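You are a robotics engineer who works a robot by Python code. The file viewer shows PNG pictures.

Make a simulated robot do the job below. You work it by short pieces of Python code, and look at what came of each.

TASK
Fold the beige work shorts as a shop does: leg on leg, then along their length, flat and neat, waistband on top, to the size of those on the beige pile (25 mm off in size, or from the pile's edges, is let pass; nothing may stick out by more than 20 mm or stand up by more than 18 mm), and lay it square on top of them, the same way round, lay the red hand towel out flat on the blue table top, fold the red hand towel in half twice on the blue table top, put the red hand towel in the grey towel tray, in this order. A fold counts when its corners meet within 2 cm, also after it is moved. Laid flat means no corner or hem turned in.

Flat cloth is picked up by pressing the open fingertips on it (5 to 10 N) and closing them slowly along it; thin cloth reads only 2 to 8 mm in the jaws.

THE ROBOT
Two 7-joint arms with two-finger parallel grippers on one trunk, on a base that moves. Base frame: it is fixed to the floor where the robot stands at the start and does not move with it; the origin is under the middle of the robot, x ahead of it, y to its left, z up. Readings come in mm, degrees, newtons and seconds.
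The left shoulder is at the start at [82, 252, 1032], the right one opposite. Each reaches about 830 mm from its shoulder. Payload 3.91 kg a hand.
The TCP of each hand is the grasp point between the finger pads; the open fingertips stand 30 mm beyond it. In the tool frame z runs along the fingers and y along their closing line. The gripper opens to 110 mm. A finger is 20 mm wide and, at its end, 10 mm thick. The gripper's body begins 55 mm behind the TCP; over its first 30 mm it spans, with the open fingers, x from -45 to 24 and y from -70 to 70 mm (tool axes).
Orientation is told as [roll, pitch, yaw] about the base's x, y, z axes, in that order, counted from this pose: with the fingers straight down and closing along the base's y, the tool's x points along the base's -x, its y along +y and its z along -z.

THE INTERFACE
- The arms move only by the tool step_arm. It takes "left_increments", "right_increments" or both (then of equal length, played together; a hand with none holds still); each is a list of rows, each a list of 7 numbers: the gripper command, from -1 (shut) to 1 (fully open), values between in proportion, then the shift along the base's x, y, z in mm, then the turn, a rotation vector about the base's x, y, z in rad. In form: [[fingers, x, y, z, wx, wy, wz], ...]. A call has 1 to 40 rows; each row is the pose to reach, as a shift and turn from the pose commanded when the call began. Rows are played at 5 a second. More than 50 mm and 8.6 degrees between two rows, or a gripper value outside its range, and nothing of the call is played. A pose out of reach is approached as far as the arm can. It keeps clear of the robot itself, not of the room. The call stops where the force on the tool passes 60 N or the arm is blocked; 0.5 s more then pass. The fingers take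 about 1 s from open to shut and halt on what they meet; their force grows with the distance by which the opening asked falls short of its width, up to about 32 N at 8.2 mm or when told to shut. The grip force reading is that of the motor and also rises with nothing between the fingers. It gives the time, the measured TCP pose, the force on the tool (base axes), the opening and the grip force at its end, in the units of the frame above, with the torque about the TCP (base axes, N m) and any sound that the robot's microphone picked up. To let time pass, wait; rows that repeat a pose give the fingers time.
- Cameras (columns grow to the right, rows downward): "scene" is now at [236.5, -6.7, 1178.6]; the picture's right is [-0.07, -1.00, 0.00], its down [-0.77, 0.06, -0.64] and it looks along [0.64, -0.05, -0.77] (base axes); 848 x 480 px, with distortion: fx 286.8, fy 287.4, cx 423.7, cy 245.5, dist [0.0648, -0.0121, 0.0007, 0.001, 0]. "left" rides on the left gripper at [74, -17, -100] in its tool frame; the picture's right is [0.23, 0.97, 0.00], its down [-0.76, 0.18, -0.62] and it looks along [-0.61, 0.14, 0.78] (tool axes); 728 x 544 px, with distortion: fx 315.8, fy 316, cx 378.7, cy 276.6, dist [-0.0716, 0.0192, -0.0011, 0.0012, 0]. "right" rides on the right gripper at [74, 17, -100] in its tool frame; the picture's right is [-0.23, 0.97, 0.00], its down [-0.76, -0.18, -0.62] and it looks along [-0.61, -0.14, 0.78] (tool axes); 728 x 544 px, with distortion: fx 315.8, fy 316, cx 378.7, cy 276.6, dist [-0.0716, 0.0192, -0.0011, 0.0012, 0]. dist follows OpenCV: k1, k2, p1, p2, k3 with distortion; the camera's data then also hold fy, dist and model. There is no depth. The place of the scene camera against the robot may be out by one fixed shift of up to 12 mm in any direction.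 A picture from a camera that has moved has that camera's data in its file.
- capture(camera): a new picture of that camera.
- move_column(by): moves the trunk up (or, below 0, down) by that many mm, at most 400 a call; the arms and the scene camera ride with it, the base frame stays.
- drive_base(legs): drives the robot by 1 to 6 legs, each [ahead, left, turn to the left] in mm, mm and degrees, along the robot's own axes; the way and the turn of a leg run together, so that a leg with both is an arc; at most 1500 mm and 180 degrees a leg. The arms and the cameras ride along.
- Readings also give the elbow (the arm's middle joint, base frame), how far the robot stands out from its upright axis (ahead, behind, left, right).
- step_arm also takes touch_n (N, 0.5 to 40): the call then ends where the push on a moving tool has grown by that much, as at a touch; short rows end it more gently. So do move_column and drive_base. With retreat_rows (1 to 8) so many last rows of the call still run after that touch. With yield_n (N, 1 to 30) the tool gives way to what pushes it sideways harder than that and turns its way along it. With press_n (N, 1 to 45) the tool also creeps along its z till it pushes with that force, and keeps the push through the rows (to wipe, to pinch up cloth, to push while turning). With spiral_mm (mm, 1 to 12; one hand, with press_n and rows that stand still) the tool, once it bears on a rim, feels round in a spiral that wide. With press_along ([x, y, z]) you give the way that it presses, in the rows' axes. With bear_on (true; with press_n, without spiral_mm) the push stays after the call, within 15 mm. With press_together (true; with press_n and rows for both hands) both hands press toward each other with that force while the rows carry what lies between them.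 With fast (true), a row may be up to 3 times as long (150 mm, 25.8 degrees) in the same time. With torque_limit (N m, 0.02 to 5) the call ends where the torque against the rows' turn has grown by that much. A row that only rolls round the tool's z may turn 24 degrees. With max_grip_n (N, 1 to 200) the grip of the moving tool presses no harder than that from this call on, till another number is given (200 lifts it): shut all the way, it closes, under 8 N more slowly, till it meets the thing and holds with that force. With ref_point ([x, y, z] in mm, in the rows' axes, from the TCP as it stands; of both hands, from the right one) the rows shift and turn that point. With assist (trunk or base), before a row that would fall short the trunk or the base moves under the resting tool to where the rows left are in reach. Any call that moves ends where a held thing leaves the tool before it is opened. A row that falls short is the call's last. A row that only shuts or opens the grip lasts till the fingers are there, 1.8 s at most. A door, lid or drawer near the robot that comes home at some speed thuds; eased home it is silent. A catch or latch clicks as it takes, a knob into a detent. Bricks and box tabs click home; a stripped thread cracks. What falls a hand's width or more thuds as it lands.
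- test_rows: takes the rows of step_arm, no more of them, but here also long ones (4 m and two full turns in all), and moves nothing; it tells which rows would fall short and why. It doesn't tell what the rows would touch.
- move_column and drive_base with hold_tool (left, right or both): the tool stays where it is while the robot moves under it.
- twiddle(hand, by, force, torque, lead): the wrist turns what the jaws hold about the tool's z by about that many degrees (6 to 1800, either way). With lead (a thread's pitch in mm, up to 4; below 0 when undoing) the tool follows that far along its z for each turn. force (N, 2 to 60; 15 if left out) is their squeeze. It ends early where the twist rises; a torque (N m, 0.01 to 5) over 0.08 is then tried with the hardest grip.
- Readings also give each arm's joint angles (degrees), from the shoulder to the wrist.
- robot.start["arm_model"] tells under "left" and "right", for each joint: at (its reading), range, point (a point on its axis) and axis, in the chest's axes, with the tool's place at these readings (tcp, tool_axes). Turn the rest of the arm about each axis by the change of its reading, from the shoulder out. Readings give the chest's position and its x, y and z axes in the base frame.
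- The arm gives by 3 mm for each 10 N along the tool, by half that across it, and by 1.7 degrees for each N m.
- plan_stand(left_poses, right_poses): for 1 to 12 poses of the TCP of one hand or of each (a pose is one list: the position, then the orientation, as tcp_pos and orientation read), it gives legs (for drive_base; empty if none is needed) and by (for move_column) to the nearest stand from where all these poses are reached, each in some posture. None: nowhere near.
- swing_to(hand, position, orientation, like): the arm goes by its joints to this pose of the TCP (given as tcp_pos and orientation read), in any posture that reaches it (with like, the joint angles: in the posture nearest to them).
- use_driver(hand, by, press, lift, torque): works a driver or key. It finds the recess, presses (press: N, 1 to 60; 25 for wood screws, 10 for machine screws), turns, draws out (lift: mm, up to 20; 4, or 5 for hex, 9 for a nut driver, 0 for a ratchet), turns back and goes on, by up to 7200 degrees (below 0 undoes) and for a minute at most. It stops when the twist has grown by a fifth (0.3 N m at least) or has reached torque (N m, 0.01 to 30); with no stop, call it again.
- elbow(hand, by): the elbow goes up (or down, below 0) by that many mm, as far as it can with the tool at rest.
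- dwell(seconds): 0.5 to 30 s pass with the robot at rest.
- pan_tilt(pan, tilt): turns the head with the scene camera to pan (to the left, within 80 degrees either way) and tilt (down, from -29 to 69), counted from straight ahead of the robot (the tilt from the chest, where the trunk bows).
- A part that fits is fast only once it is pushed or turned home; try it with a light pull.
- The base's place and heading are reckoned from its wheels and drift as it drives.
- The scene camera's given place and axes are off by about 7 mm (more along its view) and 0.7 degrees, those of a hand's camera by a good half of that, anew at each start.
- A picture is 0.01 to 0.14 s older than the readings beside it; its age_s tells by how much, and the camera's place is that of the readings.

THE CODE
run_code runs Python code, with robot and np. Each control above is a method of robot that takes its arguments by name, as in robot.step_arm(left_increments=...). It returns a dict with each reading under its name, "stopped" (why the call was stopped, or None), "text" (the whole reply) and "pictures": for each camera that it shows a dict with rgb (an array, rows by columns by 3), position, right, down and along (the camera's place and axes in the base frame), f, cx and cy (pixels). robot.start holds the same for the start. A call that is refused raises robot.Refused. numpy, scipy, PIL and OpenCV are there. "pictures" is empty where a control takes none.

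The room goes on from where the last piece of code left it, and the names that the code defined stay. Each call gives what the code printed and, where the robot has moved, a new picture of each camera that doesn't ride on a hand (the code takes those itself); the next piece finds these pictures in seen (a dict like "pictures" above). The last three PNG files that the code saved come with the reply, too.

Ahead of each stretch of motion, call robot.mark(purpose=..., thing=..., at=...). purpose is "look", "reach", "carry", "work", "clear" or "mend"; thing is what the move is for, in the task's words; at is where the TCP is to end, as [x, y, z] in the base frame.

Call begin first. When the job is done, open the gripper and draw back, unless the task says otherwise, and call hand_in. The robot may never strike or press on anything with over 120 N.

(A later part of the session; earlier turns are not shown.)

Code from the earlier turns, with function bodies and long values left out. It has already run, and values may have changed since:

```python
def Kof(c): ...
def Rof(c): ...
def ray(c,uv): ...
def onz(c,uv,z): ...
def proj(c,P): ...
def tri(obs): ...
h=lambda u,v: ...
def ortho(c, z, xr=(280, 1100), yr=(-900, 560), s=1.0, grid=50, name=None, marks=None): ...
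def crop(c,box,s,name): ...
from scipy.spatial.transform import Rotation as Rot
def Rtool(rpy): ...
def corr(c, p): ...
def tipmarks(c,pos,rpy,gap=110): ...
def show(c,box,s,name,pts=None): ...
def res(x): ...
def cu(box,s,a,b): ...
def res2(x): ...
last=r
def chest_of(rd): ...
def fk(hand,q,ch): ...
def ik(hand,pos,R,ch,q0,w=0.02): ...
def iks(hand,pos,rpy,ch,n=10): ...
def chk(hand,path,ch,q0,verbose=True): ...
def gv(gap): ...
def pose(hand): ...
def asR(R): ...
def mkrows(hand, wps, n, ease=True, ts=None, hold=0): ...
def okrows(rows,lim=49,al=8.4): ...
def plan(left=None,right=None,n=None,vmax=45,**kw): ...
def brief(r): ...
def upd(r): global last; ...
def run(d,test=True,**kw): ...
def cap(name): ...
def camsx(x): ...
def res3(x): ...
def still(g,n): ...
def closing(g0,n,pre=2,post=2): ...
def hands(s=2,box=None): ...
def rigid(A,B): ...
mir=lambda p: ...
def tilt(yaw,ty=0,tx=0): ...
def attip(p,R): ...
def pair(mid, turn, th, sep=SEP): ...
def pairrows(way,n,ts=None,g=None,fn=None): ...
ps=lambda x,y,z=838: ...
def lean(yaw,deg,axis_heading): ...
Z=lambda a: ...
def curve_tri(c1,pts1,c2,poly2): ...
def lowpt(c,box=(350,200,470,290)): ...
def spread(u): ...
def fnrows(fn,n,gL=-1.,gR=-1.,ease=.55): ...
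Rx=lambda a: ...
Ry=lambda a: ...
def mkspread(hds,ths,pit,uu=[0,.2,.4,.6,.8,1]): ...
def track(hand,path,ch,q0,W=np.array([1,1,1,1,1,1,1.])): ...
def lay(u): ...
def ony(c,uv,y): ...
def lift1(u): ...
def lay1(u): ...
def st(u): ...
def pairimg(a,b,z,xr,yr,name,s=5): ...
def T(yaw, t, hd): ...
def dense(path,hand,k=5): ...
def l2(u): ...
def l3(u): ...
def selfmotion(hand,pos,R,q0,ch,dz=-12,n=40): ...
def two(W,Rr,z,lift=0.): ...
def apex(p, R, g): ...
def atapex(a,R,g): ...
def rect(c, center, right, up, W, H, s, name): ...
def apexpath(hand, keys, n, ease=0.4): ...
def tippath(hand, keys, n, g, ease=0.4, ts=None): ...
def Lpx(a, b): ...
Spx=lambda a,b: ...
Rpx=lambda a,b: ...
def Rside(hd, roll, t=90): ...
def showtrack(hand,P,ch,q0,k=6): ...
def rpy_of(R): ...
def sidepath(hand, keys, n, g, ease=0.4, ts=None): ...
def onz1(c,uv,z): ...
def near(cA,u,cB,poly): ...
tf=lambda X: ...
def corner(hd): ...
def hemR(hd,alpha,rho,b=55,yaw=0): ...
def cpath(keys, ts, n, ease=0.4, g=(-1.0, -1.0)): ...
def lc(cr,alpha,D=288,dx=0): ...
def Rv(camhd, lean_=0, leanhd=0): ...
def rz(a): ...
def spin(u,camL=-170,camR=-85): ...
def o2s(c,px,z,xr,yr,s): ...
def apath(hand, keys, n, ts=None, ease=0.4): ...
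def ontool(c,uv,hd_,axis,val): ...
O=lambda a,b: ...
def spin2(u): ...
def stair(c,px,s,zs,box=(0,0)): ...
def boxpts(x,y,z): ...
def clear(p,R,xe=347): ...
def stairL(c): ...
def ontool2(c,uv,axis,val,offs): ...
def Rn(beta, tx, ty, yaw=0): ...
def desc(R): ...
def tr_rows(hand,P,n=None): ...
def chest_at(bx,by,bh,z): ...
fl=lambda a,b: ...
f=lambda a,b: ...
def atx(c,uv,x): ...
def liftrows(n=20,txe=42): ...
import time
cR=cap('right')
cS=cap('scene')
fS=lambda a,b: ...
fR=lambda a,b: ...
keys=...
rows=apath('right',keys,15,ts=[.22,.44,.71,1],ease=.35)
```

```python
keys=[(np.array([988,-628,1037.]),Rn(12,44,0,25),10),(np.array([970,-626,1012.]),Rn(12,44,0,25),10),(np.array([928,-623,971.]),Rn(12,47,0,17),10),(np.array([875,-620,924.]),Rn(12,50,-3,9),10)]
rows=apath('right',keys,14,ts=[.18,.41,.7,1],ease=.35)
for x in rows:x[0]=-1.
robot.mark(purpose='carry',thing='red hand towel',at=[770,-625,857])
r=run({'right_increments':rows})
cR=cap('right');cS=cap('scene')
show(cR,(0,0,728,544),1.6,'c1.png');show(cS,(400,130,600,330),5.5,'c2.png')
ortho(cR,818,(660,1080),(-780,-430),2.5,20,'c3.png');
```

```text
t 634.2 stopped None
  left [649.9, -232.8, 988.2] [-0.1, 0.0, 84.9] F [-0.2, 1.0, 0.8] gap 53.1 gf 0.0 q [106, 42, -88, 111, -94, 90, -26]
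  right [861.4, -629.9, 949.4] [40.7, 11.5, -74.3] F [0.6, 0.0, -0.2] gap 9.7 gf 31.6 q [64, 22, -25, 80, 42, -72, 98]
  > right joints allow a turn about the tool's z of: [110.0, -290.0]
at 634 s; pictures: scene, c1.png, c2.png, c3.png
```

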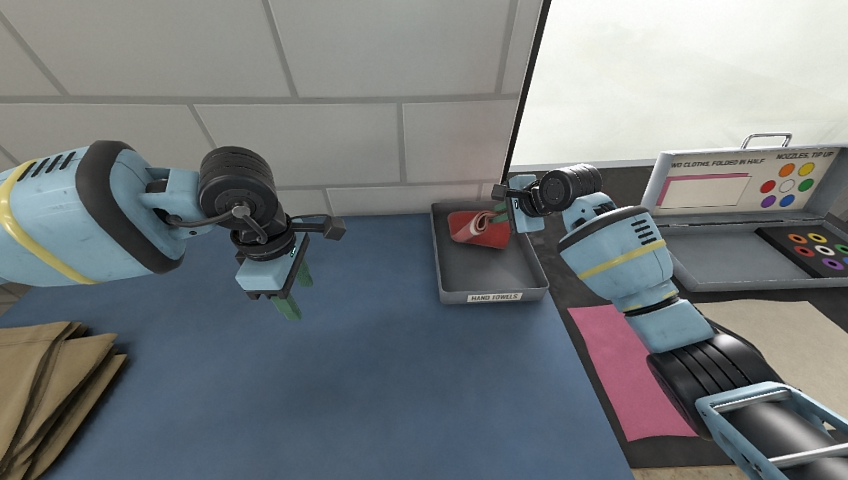

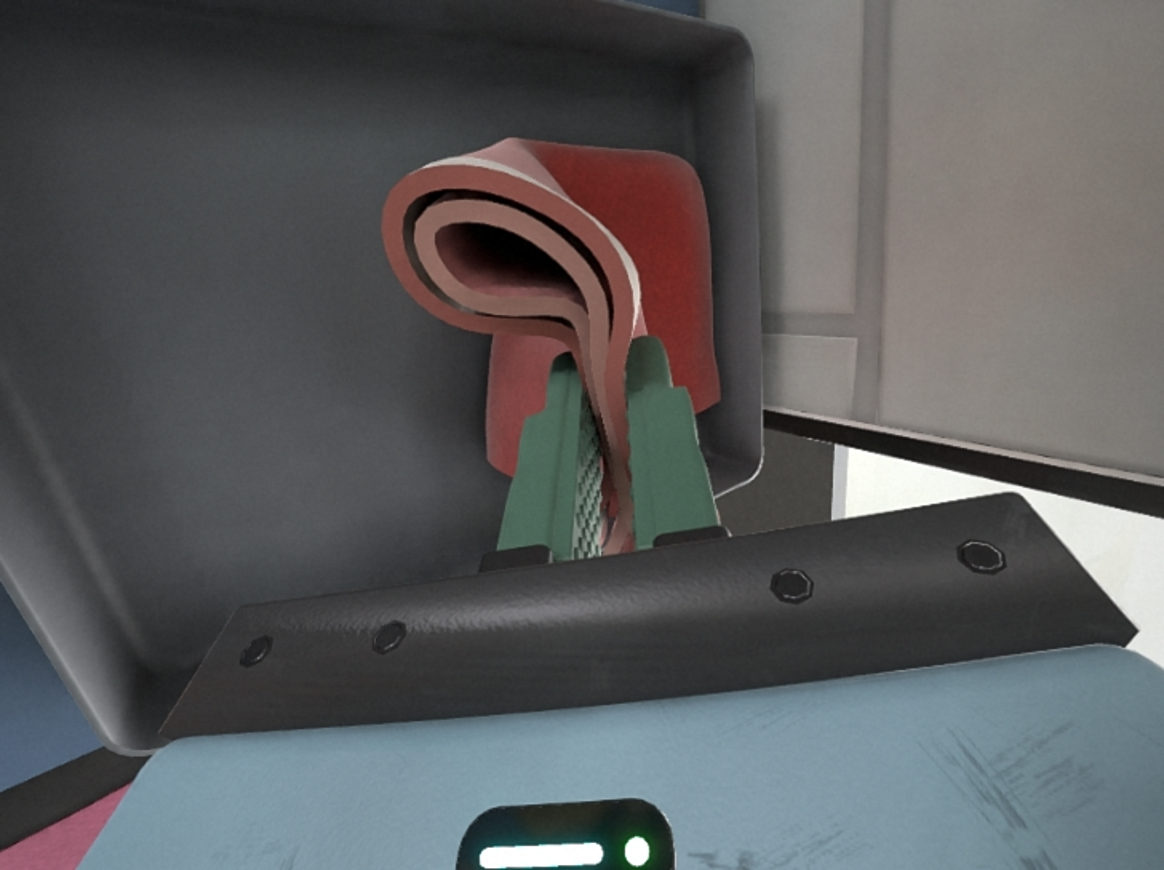

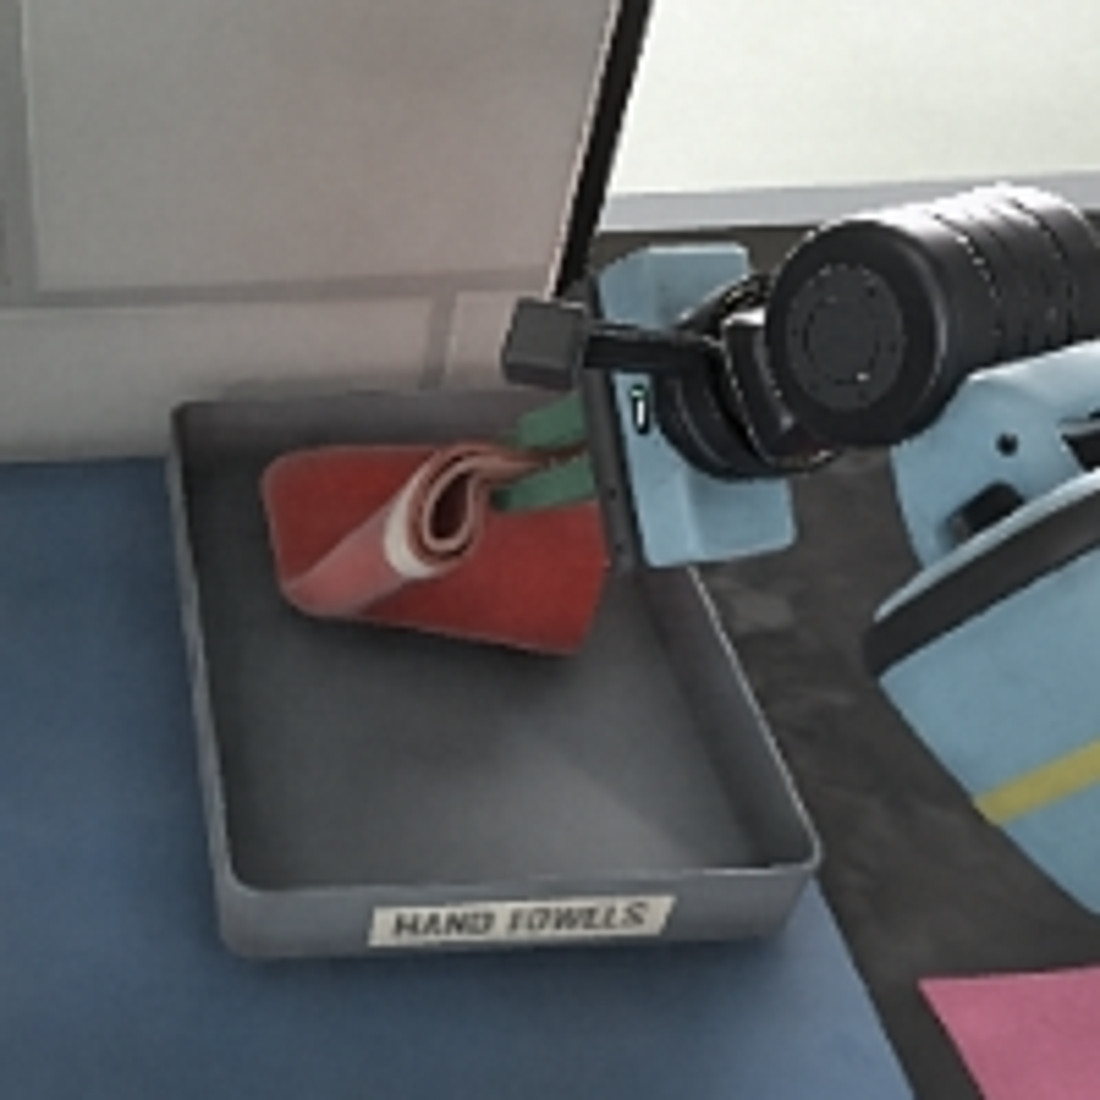

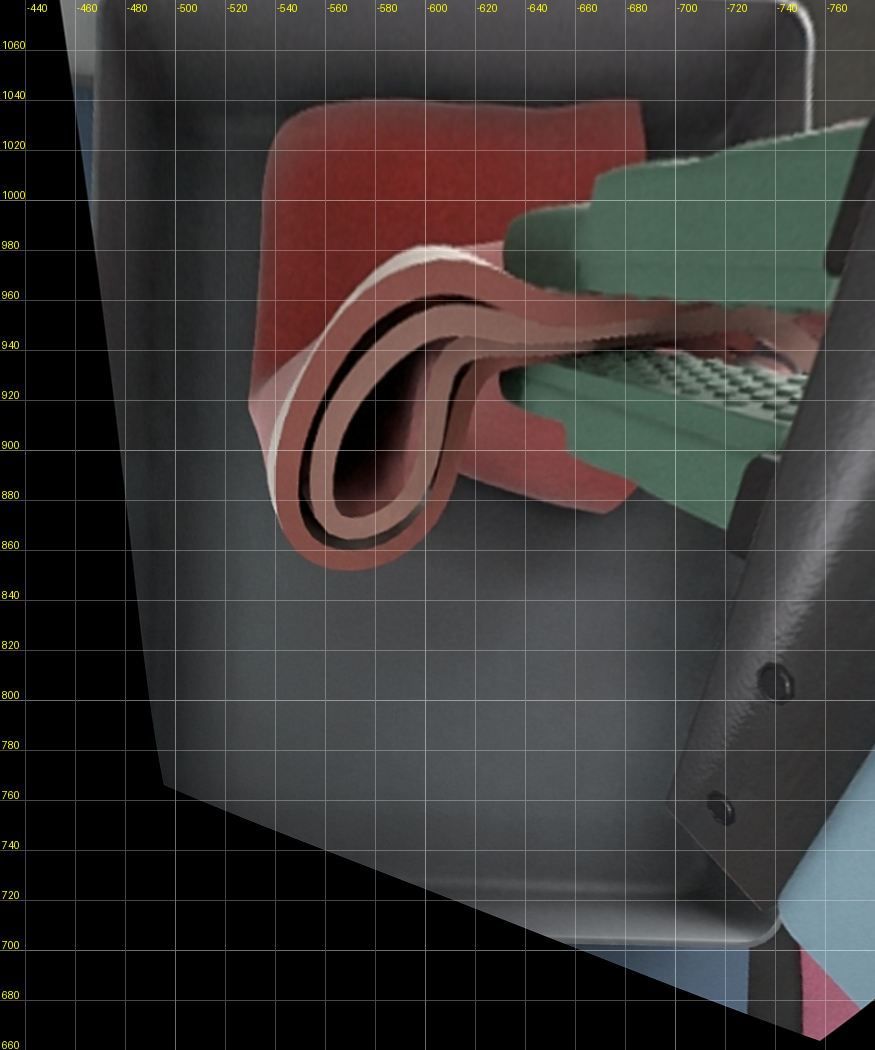

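```python
keys=[(np.array([838,-620,888.]),Rn(12,48,-5,3),10),(np.array([808,-620,850.]),Rn(12,46,-6,-1),10)]
rows=apath('right',keys,8,ts=[.5,1],ease=.45)
for x in rows:x[0]=-1.
def trayclear(p,R,g=10):
    pts=[np.array([x,y,z]) for x in np.linspace(-45,24,6) for y in np.linspace(-70,70,15) for z in (-55,-70,-85)]
    pts+=[np.array([x,-(g/2+t),z]) for x in(-10,10) for z,t in [(30,10),(8,10),(5,17),(-20,17),(-40,19),(-55,20)]]
    W=p+np.array(pts)@R.T
    dn=np.hypot(np.maximum(np.abs(W[:,0]-721)-2,0),np.maximum(W[:,2]-854,0)).min()
    return round(float(dn),1),round(float(W[:,2].min()),1)
print([trayclear(atapex(*k),k[1]) for k in keys])
r=run({'right_increments':rows})
cR=cap('right');cS=cap('scene')
show(cR,(0,0,728,544),1.6,'c1.png');show(cS,(420,180,580,320),7,'c2.png')
ortho(cR,818,(660,1080),(-780,-430),2.5,20,'c3.png');
```

```text
[(44.7, 879.0), (7.4, 840.7)]
t 636.9 stopped None
  left [649.9, -232.8, 988.2] [-0.1, 0.0, 84.9] F [-0.3, 1.1, 0.9] gap 53.1 gf 0.1 q [106, 42, -88, 111, -94, 90, -26]
  right [790.8, -627.5, 873.2] [45.5, 14.0, -84.9] F [0.4, 0.8, -0.3] gap 9.7 gf 31.3 q [43, 23, -23, 97, 27, -62, 115]
  > right joints allow a turn about the tool's z of: [90.0, -360.0]
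at 637 s; pictures: scene, c1.png, c2.png, c3.png
```

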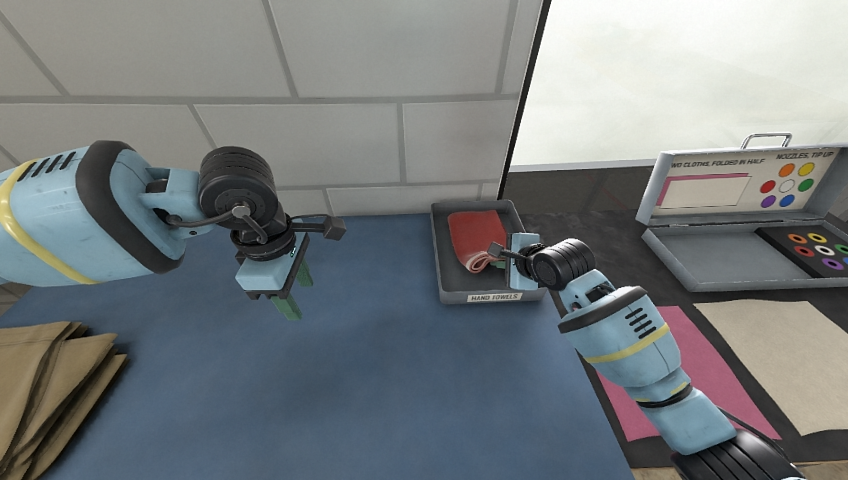

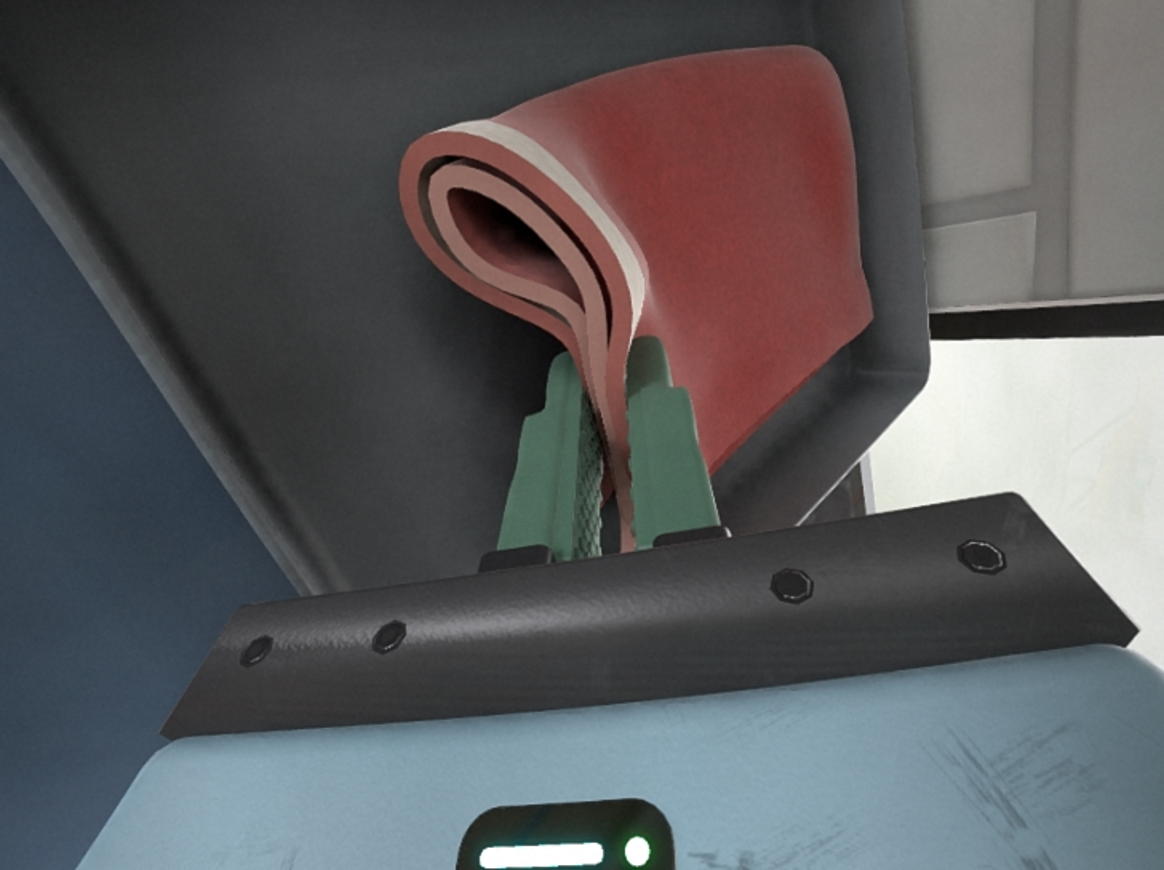

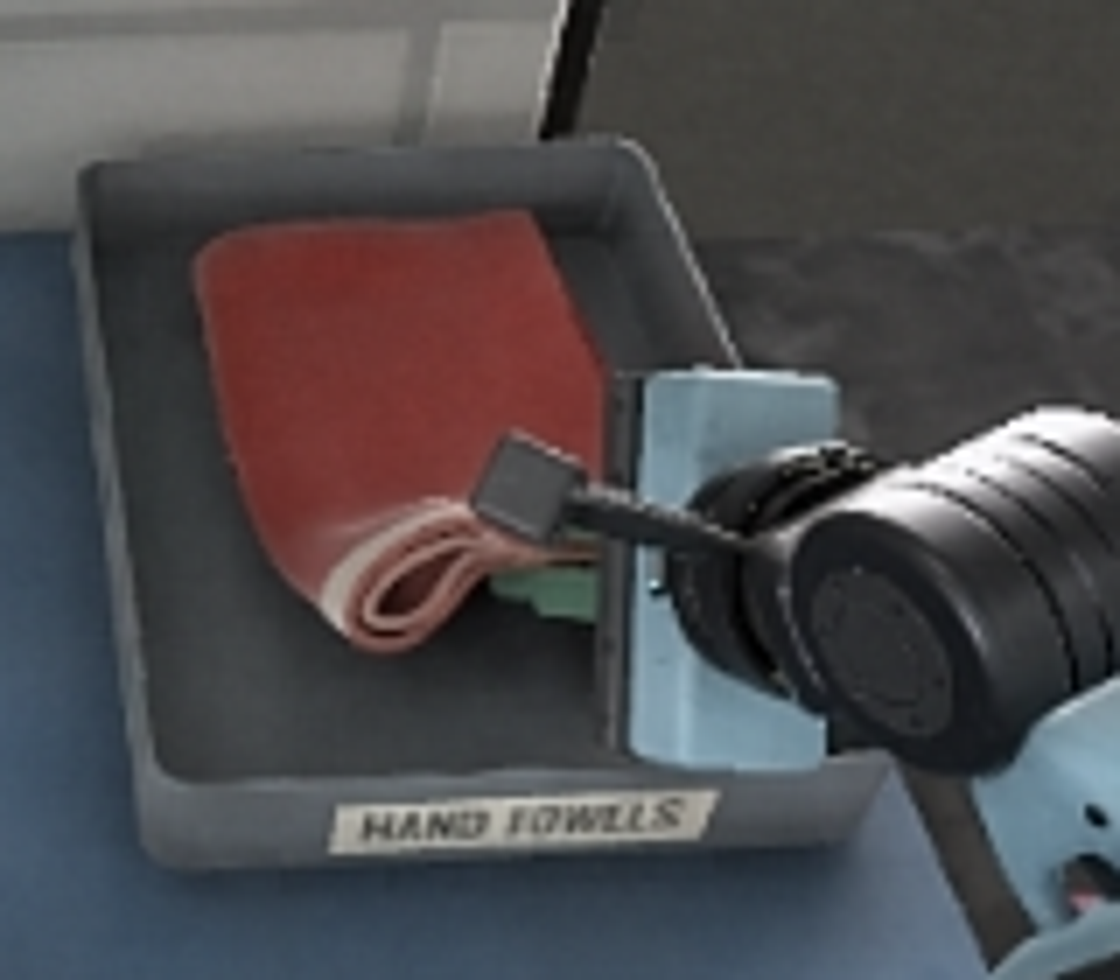

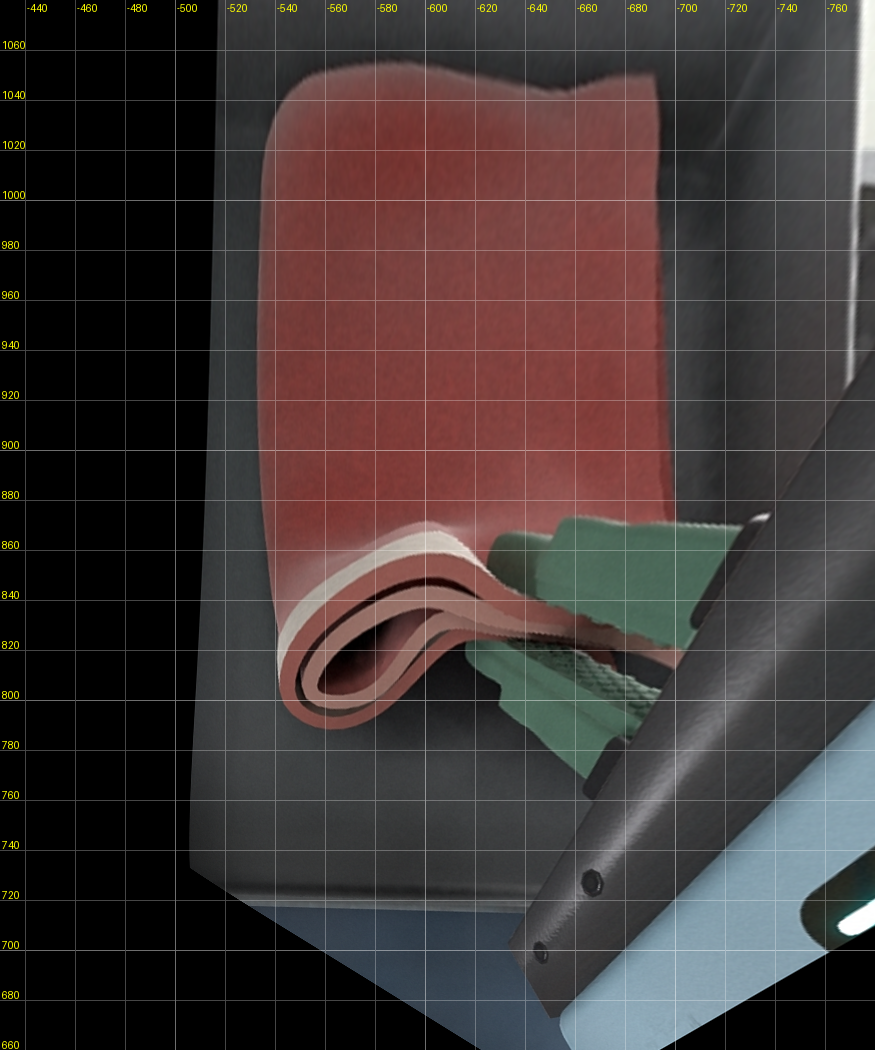

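```python
pR,RR=pose('right')
keys=[(np.array([802,-621,840.]),Rn(12,52,-3,-1),10),(np.array([800,-621,825.]),Rn(12,58,0,-1),10)]
rows=apath('right',keys,5,ts=[.5,1],ease=.4)
for x in rows:x[0]=-1.
print([trayclear(pR+np.array(x[1:4]),Rot.from_rotvec(x[4:]).as_matrix()@RR) for x in rows])
for a,t,g_ in [([800,-621,825],58,10),([800,-621,825],62,10),([800,-621,828],66,10),([786,-621,820],66,34),([771,-621,818],71,44),([768,-621,870],66,50)]:
    R_=Rn(12,t,0,-1);print(a,t,trayclear(atapex(a,R_,g_),R_,g_),(np.array(a)+g_*R_[:,1]).round())
```

```text
[(9.1, 837.9), (10.9, 834.2), (10.9, 829.1), (9.4, 823.1), (7.3, 817.9)]
[800, -621, 825] 58 (7.3, 817.9) [ 808. -621.  830.]
[800, -621, 825] 62 (10.8, 818.5) [ 809. -621.  830.]
[800, -621, 828] 66 (17.7, 822.0) [ 809. -621.  832.]
[786, -621, 820] 66 (16.3, 814.0) [ 817. -622.  834.]
[771, -621, 818] 71 (16.6, 812.8) [ 813. -622.  832.]
[768, -621, 870] 66 (35.7, 864.0) [ 814. -622.  890.]
at 637 s; pictures: none, as the robot has not moved
```

```python
keys=[(np.array([802,-621,841.]),Rn(12,55,-3,-1),10),(np.array([799,-621,827.]),Rn(12,62,0,-1),10)]
rows=apath('right',keys,5,ts=[.5,1],ease=.4)
for x in rows:x[0]=-1.
print([trayclear(pR+np.array(x[1:4]),Rot.from_rotvec(x[4:]).as_matrix()@RR) for x in rows])
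r=run({'right_increments':rows})
cR=cap('right');cS=cap('scene')
show(cR,(0,0,728,544),1.6,'c1.png');show(cS,(420,180,580,320),7,'c2.png')
ortho(cR,822,(660,1080),(-780,-430),2.5,20,'c3.png');
```

```text
[(10.1, 838.3), (13.5, 835.2), (15.1, 830.7), (14.5, 825.2), (13.0, 820.5)]
t 638.5 stopped None
  left [649.8, -232.8, 988.2] [-0.2, 0.0, 84.9] F [-0.3, 1.0, 1.0] gap 53.1 gf 0.1 q [106, 42, -88, 111, -94, 90, -26]
  right [789.3, -627.4, 856.4] [28.5, 10.6, -85.5] F [0.4, -0.1, 1.6] gap 9.7 gf 31.7 q [52, 22, -26, 88, 33, -78, 112]
  > right joints allow a turn about the tool's z of: [100.0, -320.0]
at 639 s; pictures: scene, c1.png, c2.png, c3.png
```

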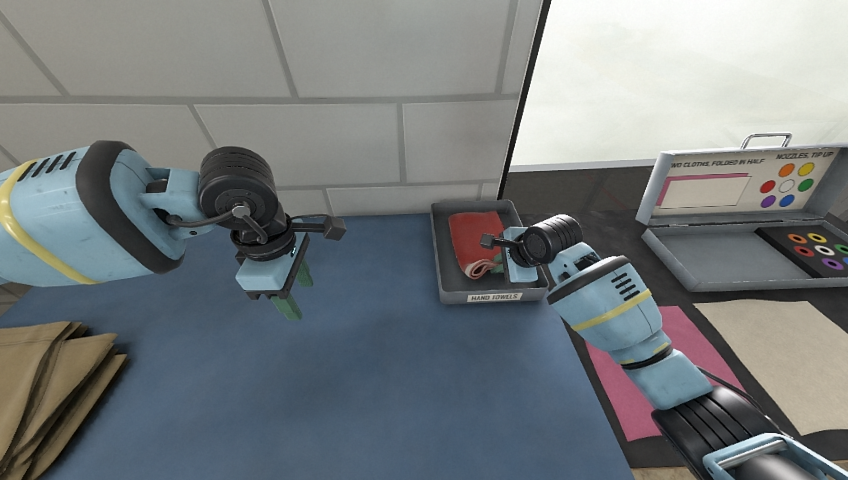

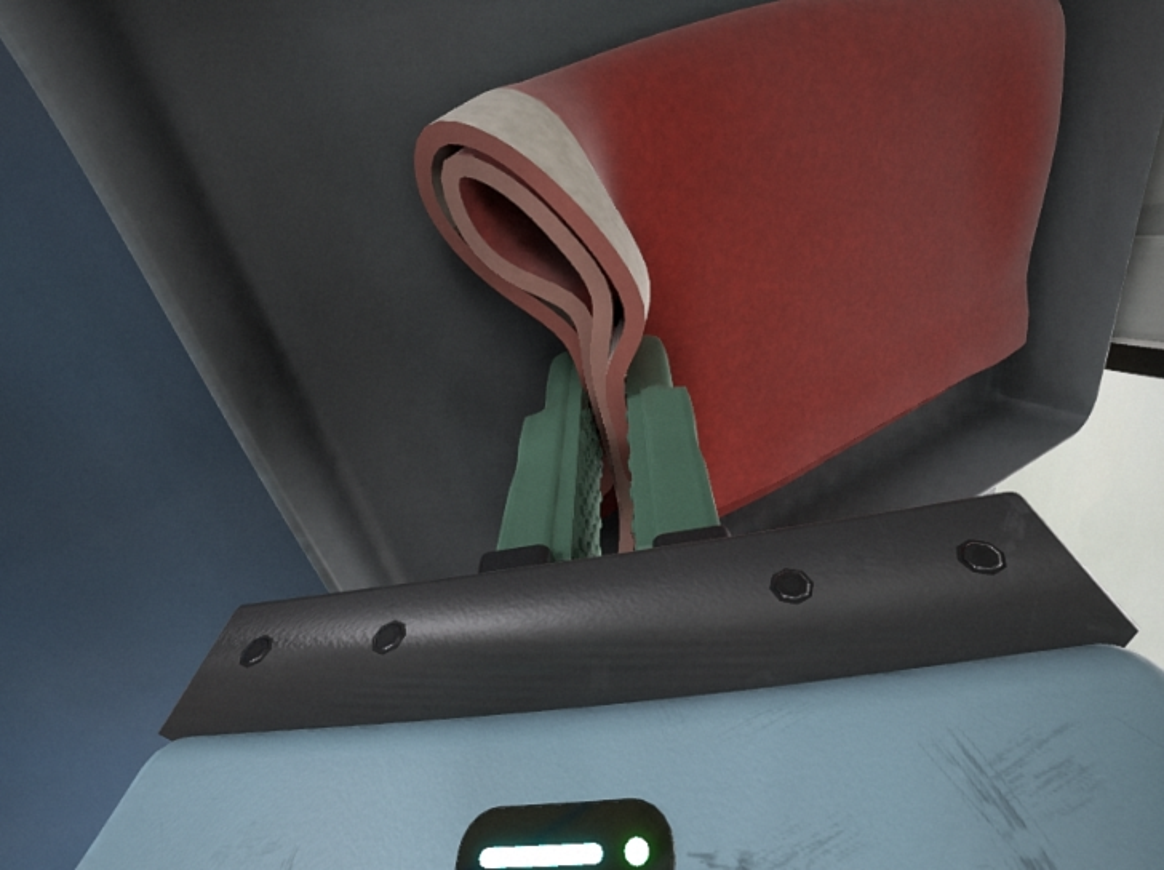

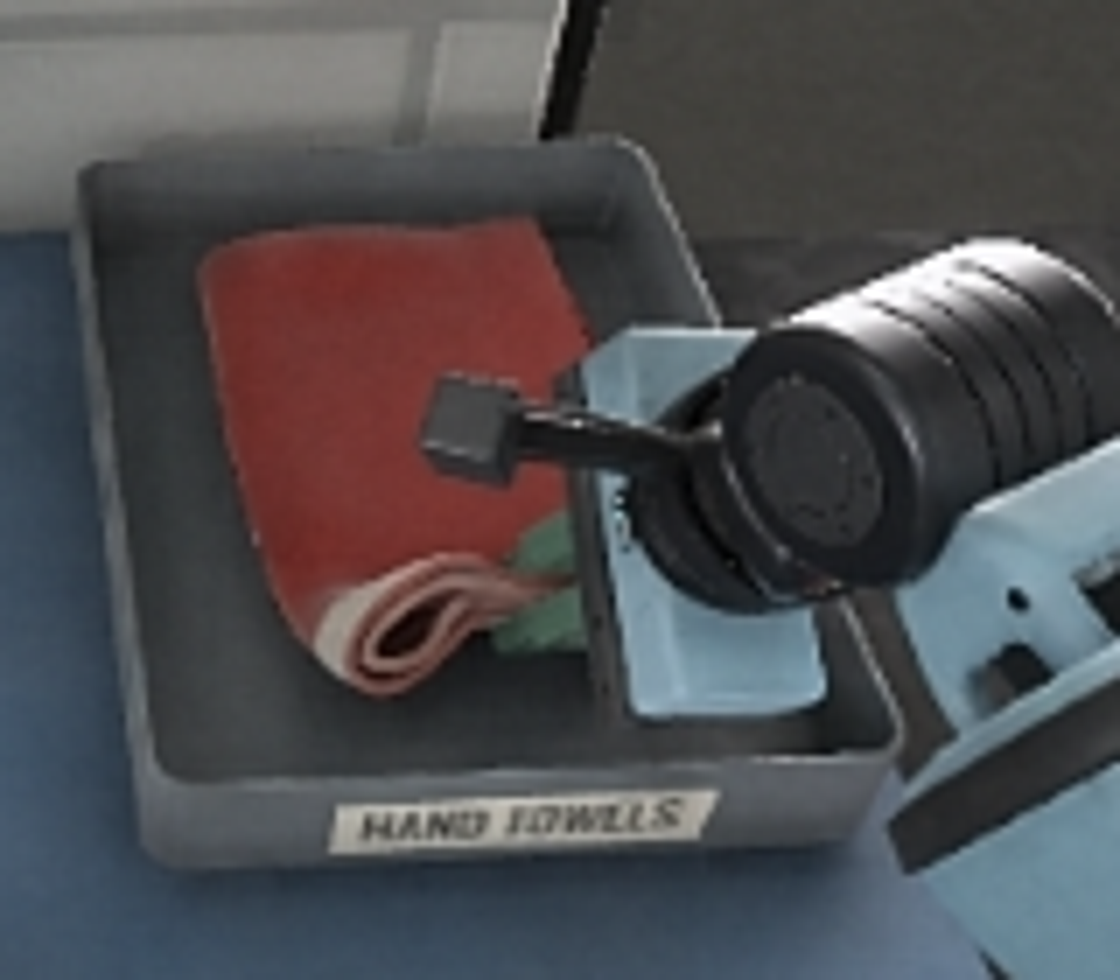

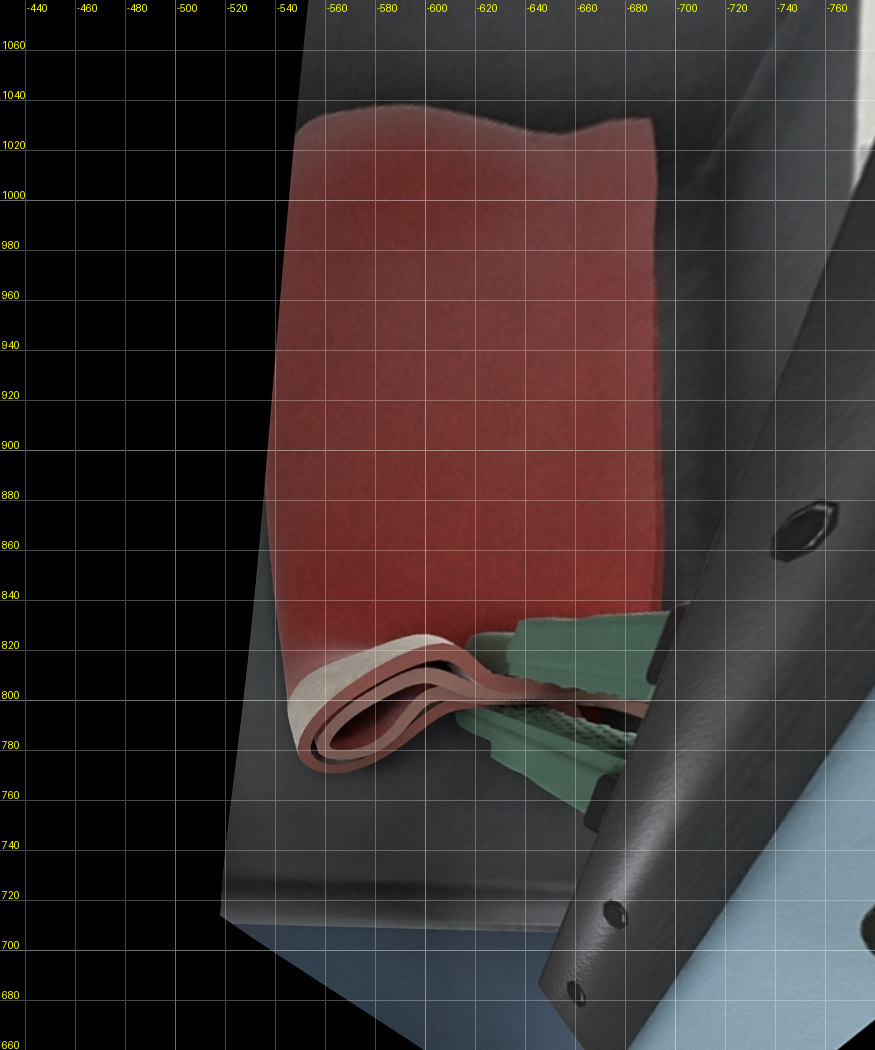

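```python
pR,RR=pose('right');print(apex(pR,RR,9.7))
keys=[(np.array([789,-621,827.]),Rn(12,65,0,-1),30),(np.array([769,-621,821.]),Rn(12,71,0,-1),52),(np.array([759,-621,838.]),Rn(12,71,0,-1),62),(np.array([752,-624,895.]),Rn(12,68,0,-1),80)]
rows=apath('right',keys,14,ts=[.25,.52,.7,1],ease=.25)
print([trayclear(pR+np.array(x[1:4]),Rot.from_rotvec(x[4:]).as_matrix()@RR,(x[0]+1)*55) for x in rows])
assert min(trayclear(pR+np.array(x[1:4]),Rot.from_rotvec(x[4:]).as_matrix()@RR,(x[0]+1)*55)[0] for x in rows)>8
robot.mark(purpose='clear',thing='red hand towel',at=list(map(float,atapex(*keys[-1]))))
r=run({'right_increments':rows})
cR=cap('right');cS=cap('scene')
show(cR,(0,0,728,544),1.6,'c1.png');show(cS,(420,180,580,320),7,'c2.png')
ortho(cR,822,(660,1080),(-780,-430),2.5,20,'c3.png');
```

```text
[ 798.9 -621.4  828.2]
[(15.9, 821.7), (17.7, 821.5), (19.2, 821.2), (21.0, 820.8), (23.1, 819.3), (21.3, 817.1), (16.3, 815.8), (13.5, 818.6), (13.1, 827.6), (11.8, 837.5), (17.7, 849.0), (23.3, 862.0), (30.0, 875.7), (40.8, 889.3)]
t 641.8 stopped None
  left [649.8, -232.8, 988.2] [-0.1, 0.0, 84.9] F [-0.5, 1.0, 0.8] gap 53.1 gf 0.1 q [106, 42, -88, 111, -93, 90, -26]
  right [778.3, -630.9, 936.9] [22.4, 11.2, -86.0] F [0.4, 0.3, 0.0] gap 79.7 gf 0.0 q [59, 23, -25, 93, 40, -95, 115]
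  > right joints allow a turn about the tool's z of: [90.0, -310.0]
at 642 s; pictures: scene, c1.png, c2.png, c3.png
```

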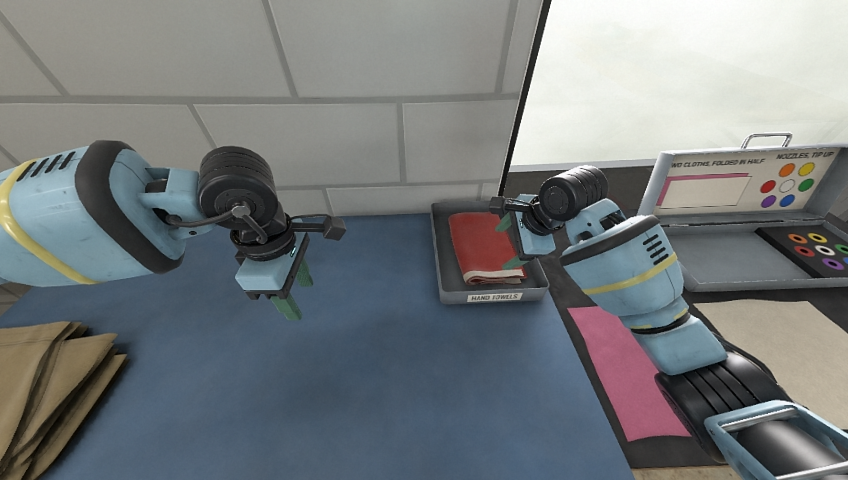

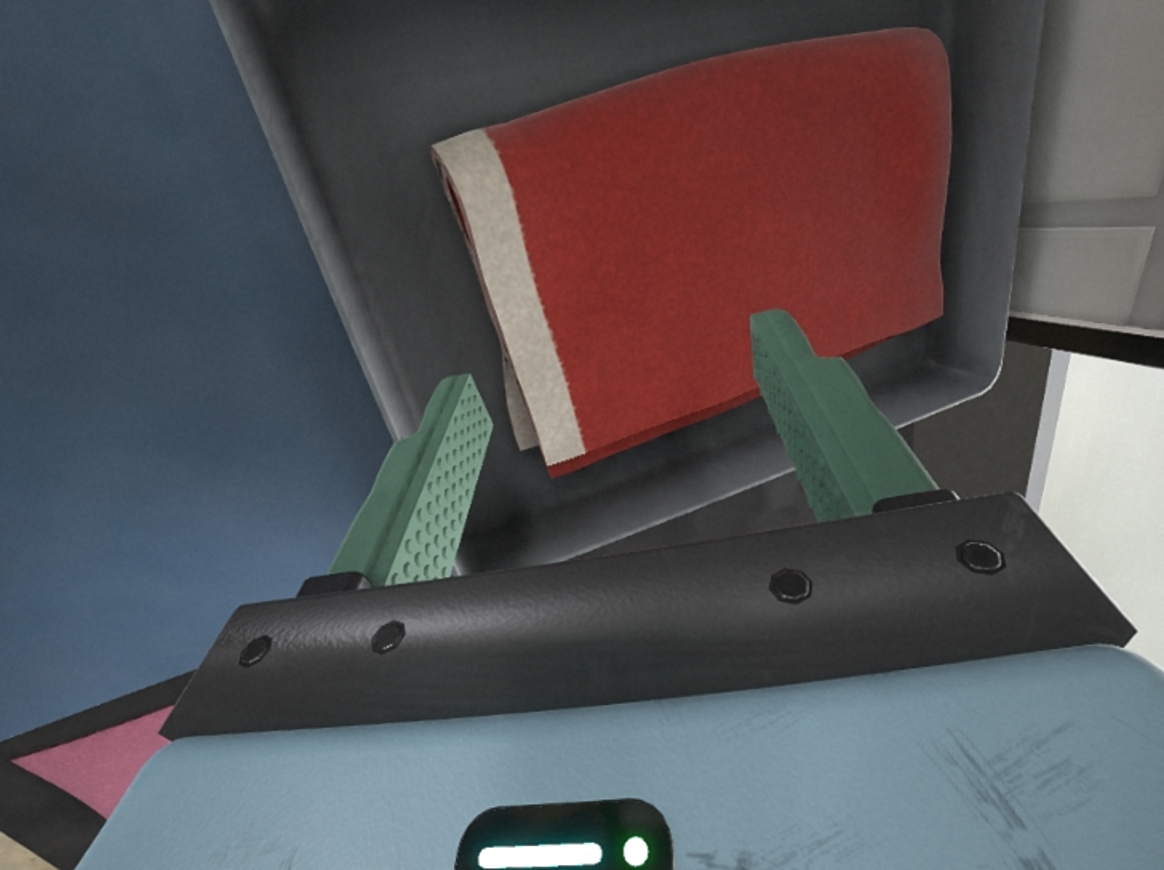

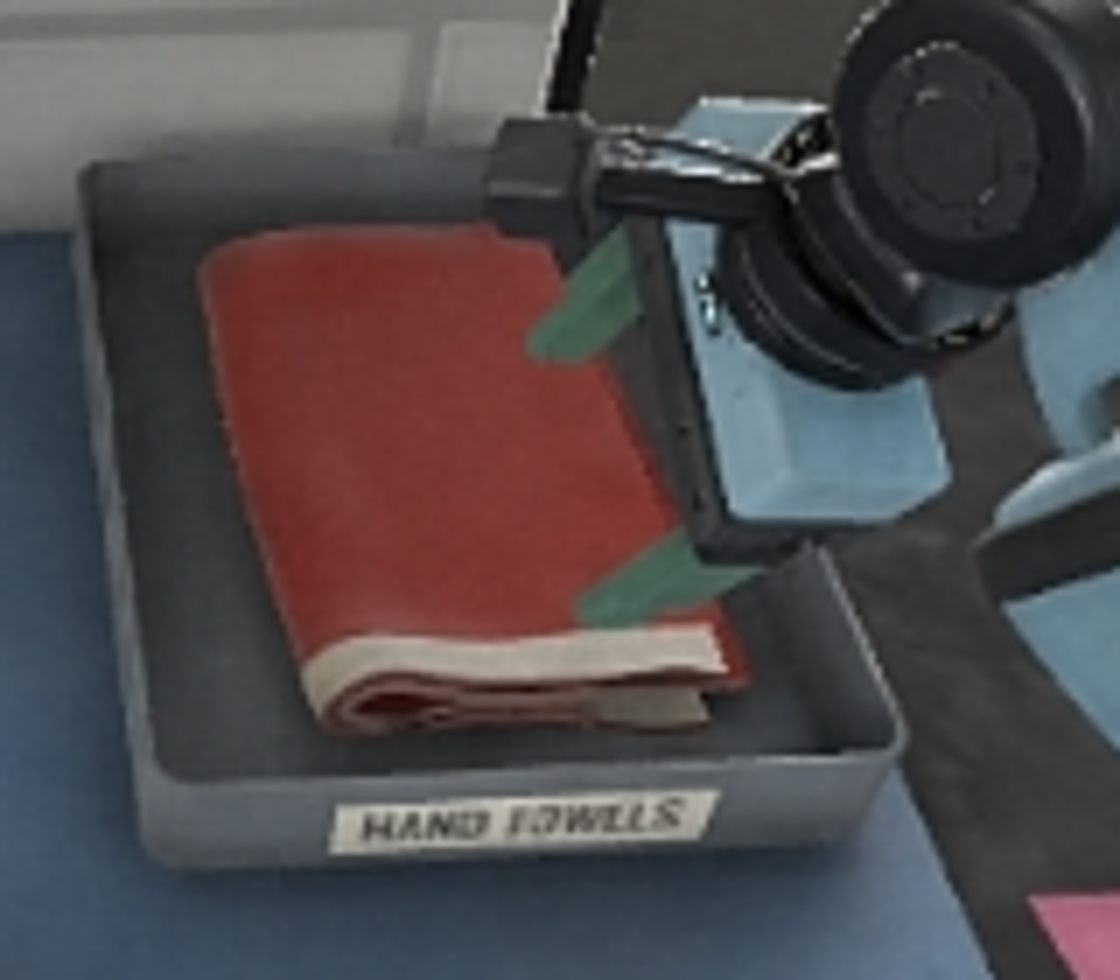

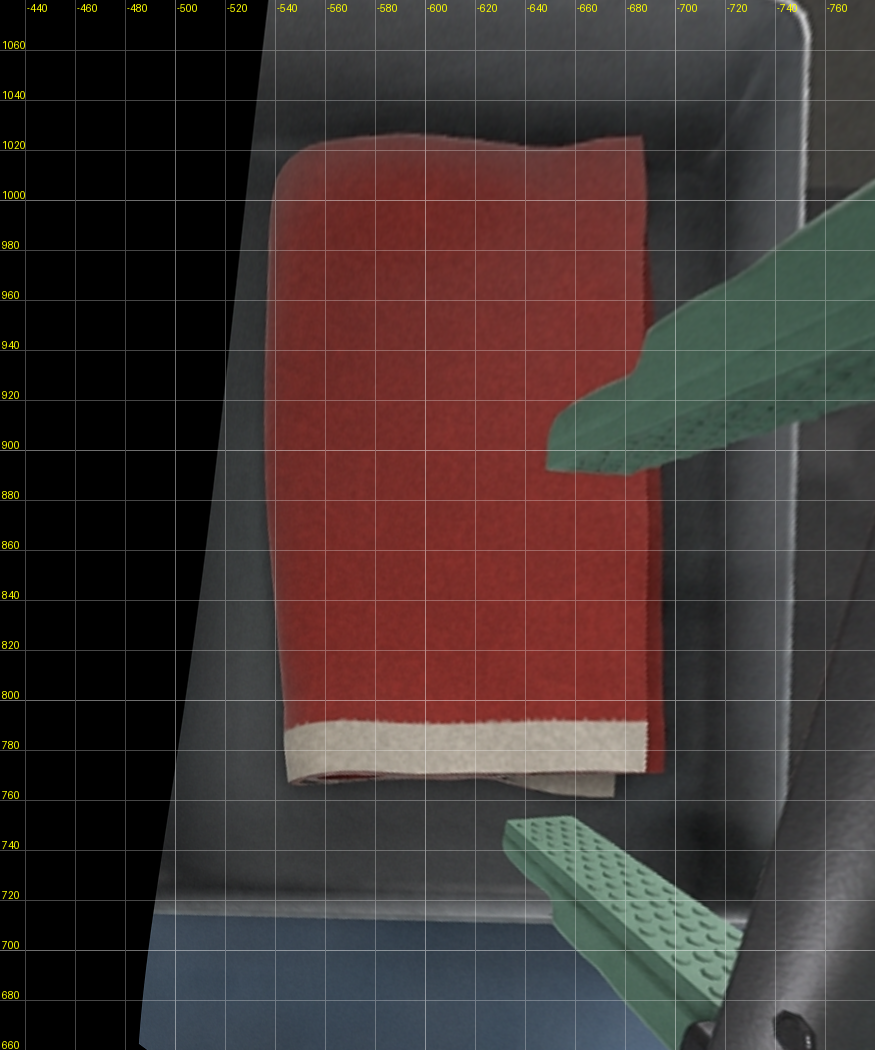

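```python
bR=(300,240);sR=12;bS=(495,262);sS=24
show(cR,(300,240,390,320),12,'c1.png');show(cS,(495,262,540,292),24,'c2.png')
cR1=cR
print(cR['position'],cS['position'])
```

```text
[ 752.6 -577.5 1044.2] [ 363.8 -409.5 1364.2]
at 642 s; pictures: c1.png, c2.png
```

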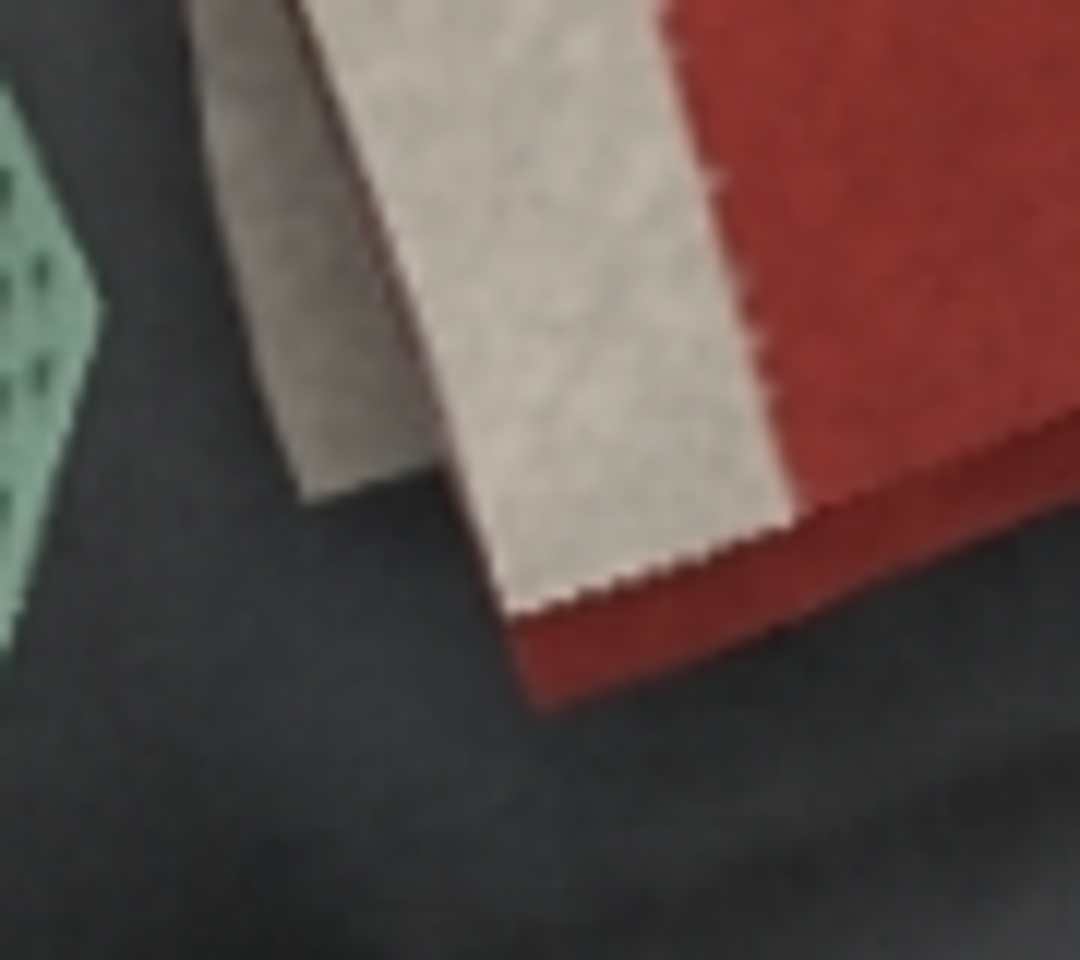

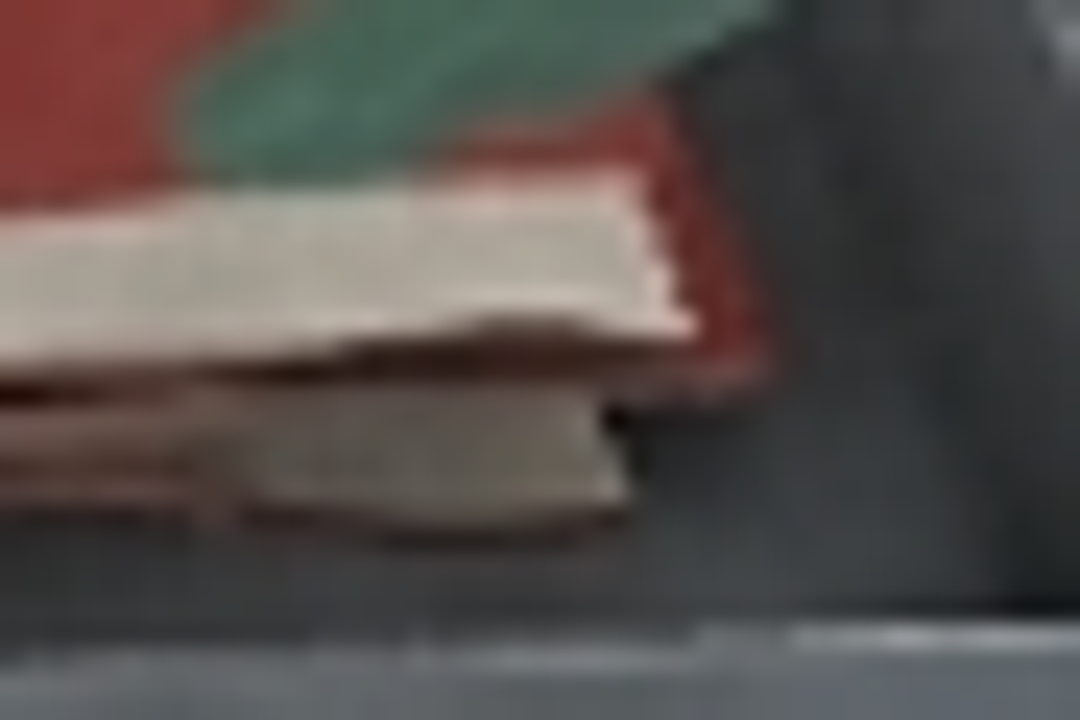

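```python
C={}
for nm,a,b in [('tw',(512,615),(695,328)),('twb',(795,522),(640,178)),('tr',(538,715),(785,360)),('bw',(308,503),(630,497))]:
    C[nm],e=tri([(cR,cu(bR,sR,*a)),(cS,cu(bS,sS,*b))]);print(nm,C[nm],e)
for nm,a,zs in [('tw',(512,615),(822,826)),('tr',(538,715),(817,821)),('bw',(308,503),(806,810))]:
    print(nm,[onz1(cR,cu(bR,sR,*a),z).round(1).tolist() for z in zs])
ks=['tw','tr','bw'];print([(a,b,round(float(np.linalg.norm((C[a]-C[b])[:2])),1),round(float(np.linalg.norm(C[a]-C[b])),1)) for i,a in enumerate(ks) for b in ks[i+1:]])
```

```text
tw [ 771.5 -686.6  821.3] [1.7, 1.7]
twb [ 791.4 -688.   820.4] [1.7, 1.7]
tr [ 771.5 -697.3  815.2] [1.8, 1.8]
bw [ 762.1 -680.6  806.6] [1.7, 1.7]
tw [[771.5, -688.1, 822.0], [771.1, -686.2, 826.0]]
tr [[771.4, -698.4, 817.0], [771.1, -696.3, 821.0]]
bw [[762.1, -682.7, 806.0], [761.9, -680.9, 810.0]]
[('tw', 'tr', 10.7, 12.3), ('tw', 'bw', 11.2, 18.4), ('tr', 'bw', 19.2, 21.0)]
at 642 s; pictures: none, as the robot has not moved
```

```python
pR,RR=pose('right')
Rz0=Rv(180)
print(Rz0.round(2))
tgt=np.array([752,-668,888.])
d=plan(right=[(tgt,Rz0,gv(70))],n=15)
print(robot.test_rows(**d)['text'][:300])
showtrack('right',[(pR,RR),(tgt,Rz0),(np.array([760,-670,836.]),Rz0)],chest_of(last),last['right_joint angles'])
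rows=d['right_increments']
print([trayclear(pR+np.array(x[1:4]),Rot.from_rotvec(x[4:]).as_matrix()@RR,(x[0]+1)*55) for x in rows])
```

```text
[[-1.  0.  0.]
 [ 0.  1.  0.]
 [ 0.  0. -1.]]
every row is in reach
[ 778.3 -630.9  936.9] [-0.1  1.   0.2] [ 76.  40. -55.  93.  59. -77. 130.] 0 [ 465. -853. 1061.]
[ 752. -668.  888.] [-1.  0.  0.] [ 85.  36. -71.  79.  70. -90.  38.] 0 [ 493. -835. 1089.]
[ 760. -670.  836.] [-1.  0.  0.] [ 82.  34. -73.  72.  68. -84.  35.] 0 [ 494. -820. 1070.]
[(39.0, 887.6), (36.9, 885.6), (34.5, 883.4), (30.9, 881.0), (27.4, 878.4), (24.2, 875.8), (21.2, 873.3), (18.7, 870.9), (16.8, 868.5), (15.7, 866.1), (15.4, 863.9), (16.0, 862.0), (17.1, 860.3), (18.3, 859.0), (19.4, 858.0)]
at 642 s; pictures: scene
```

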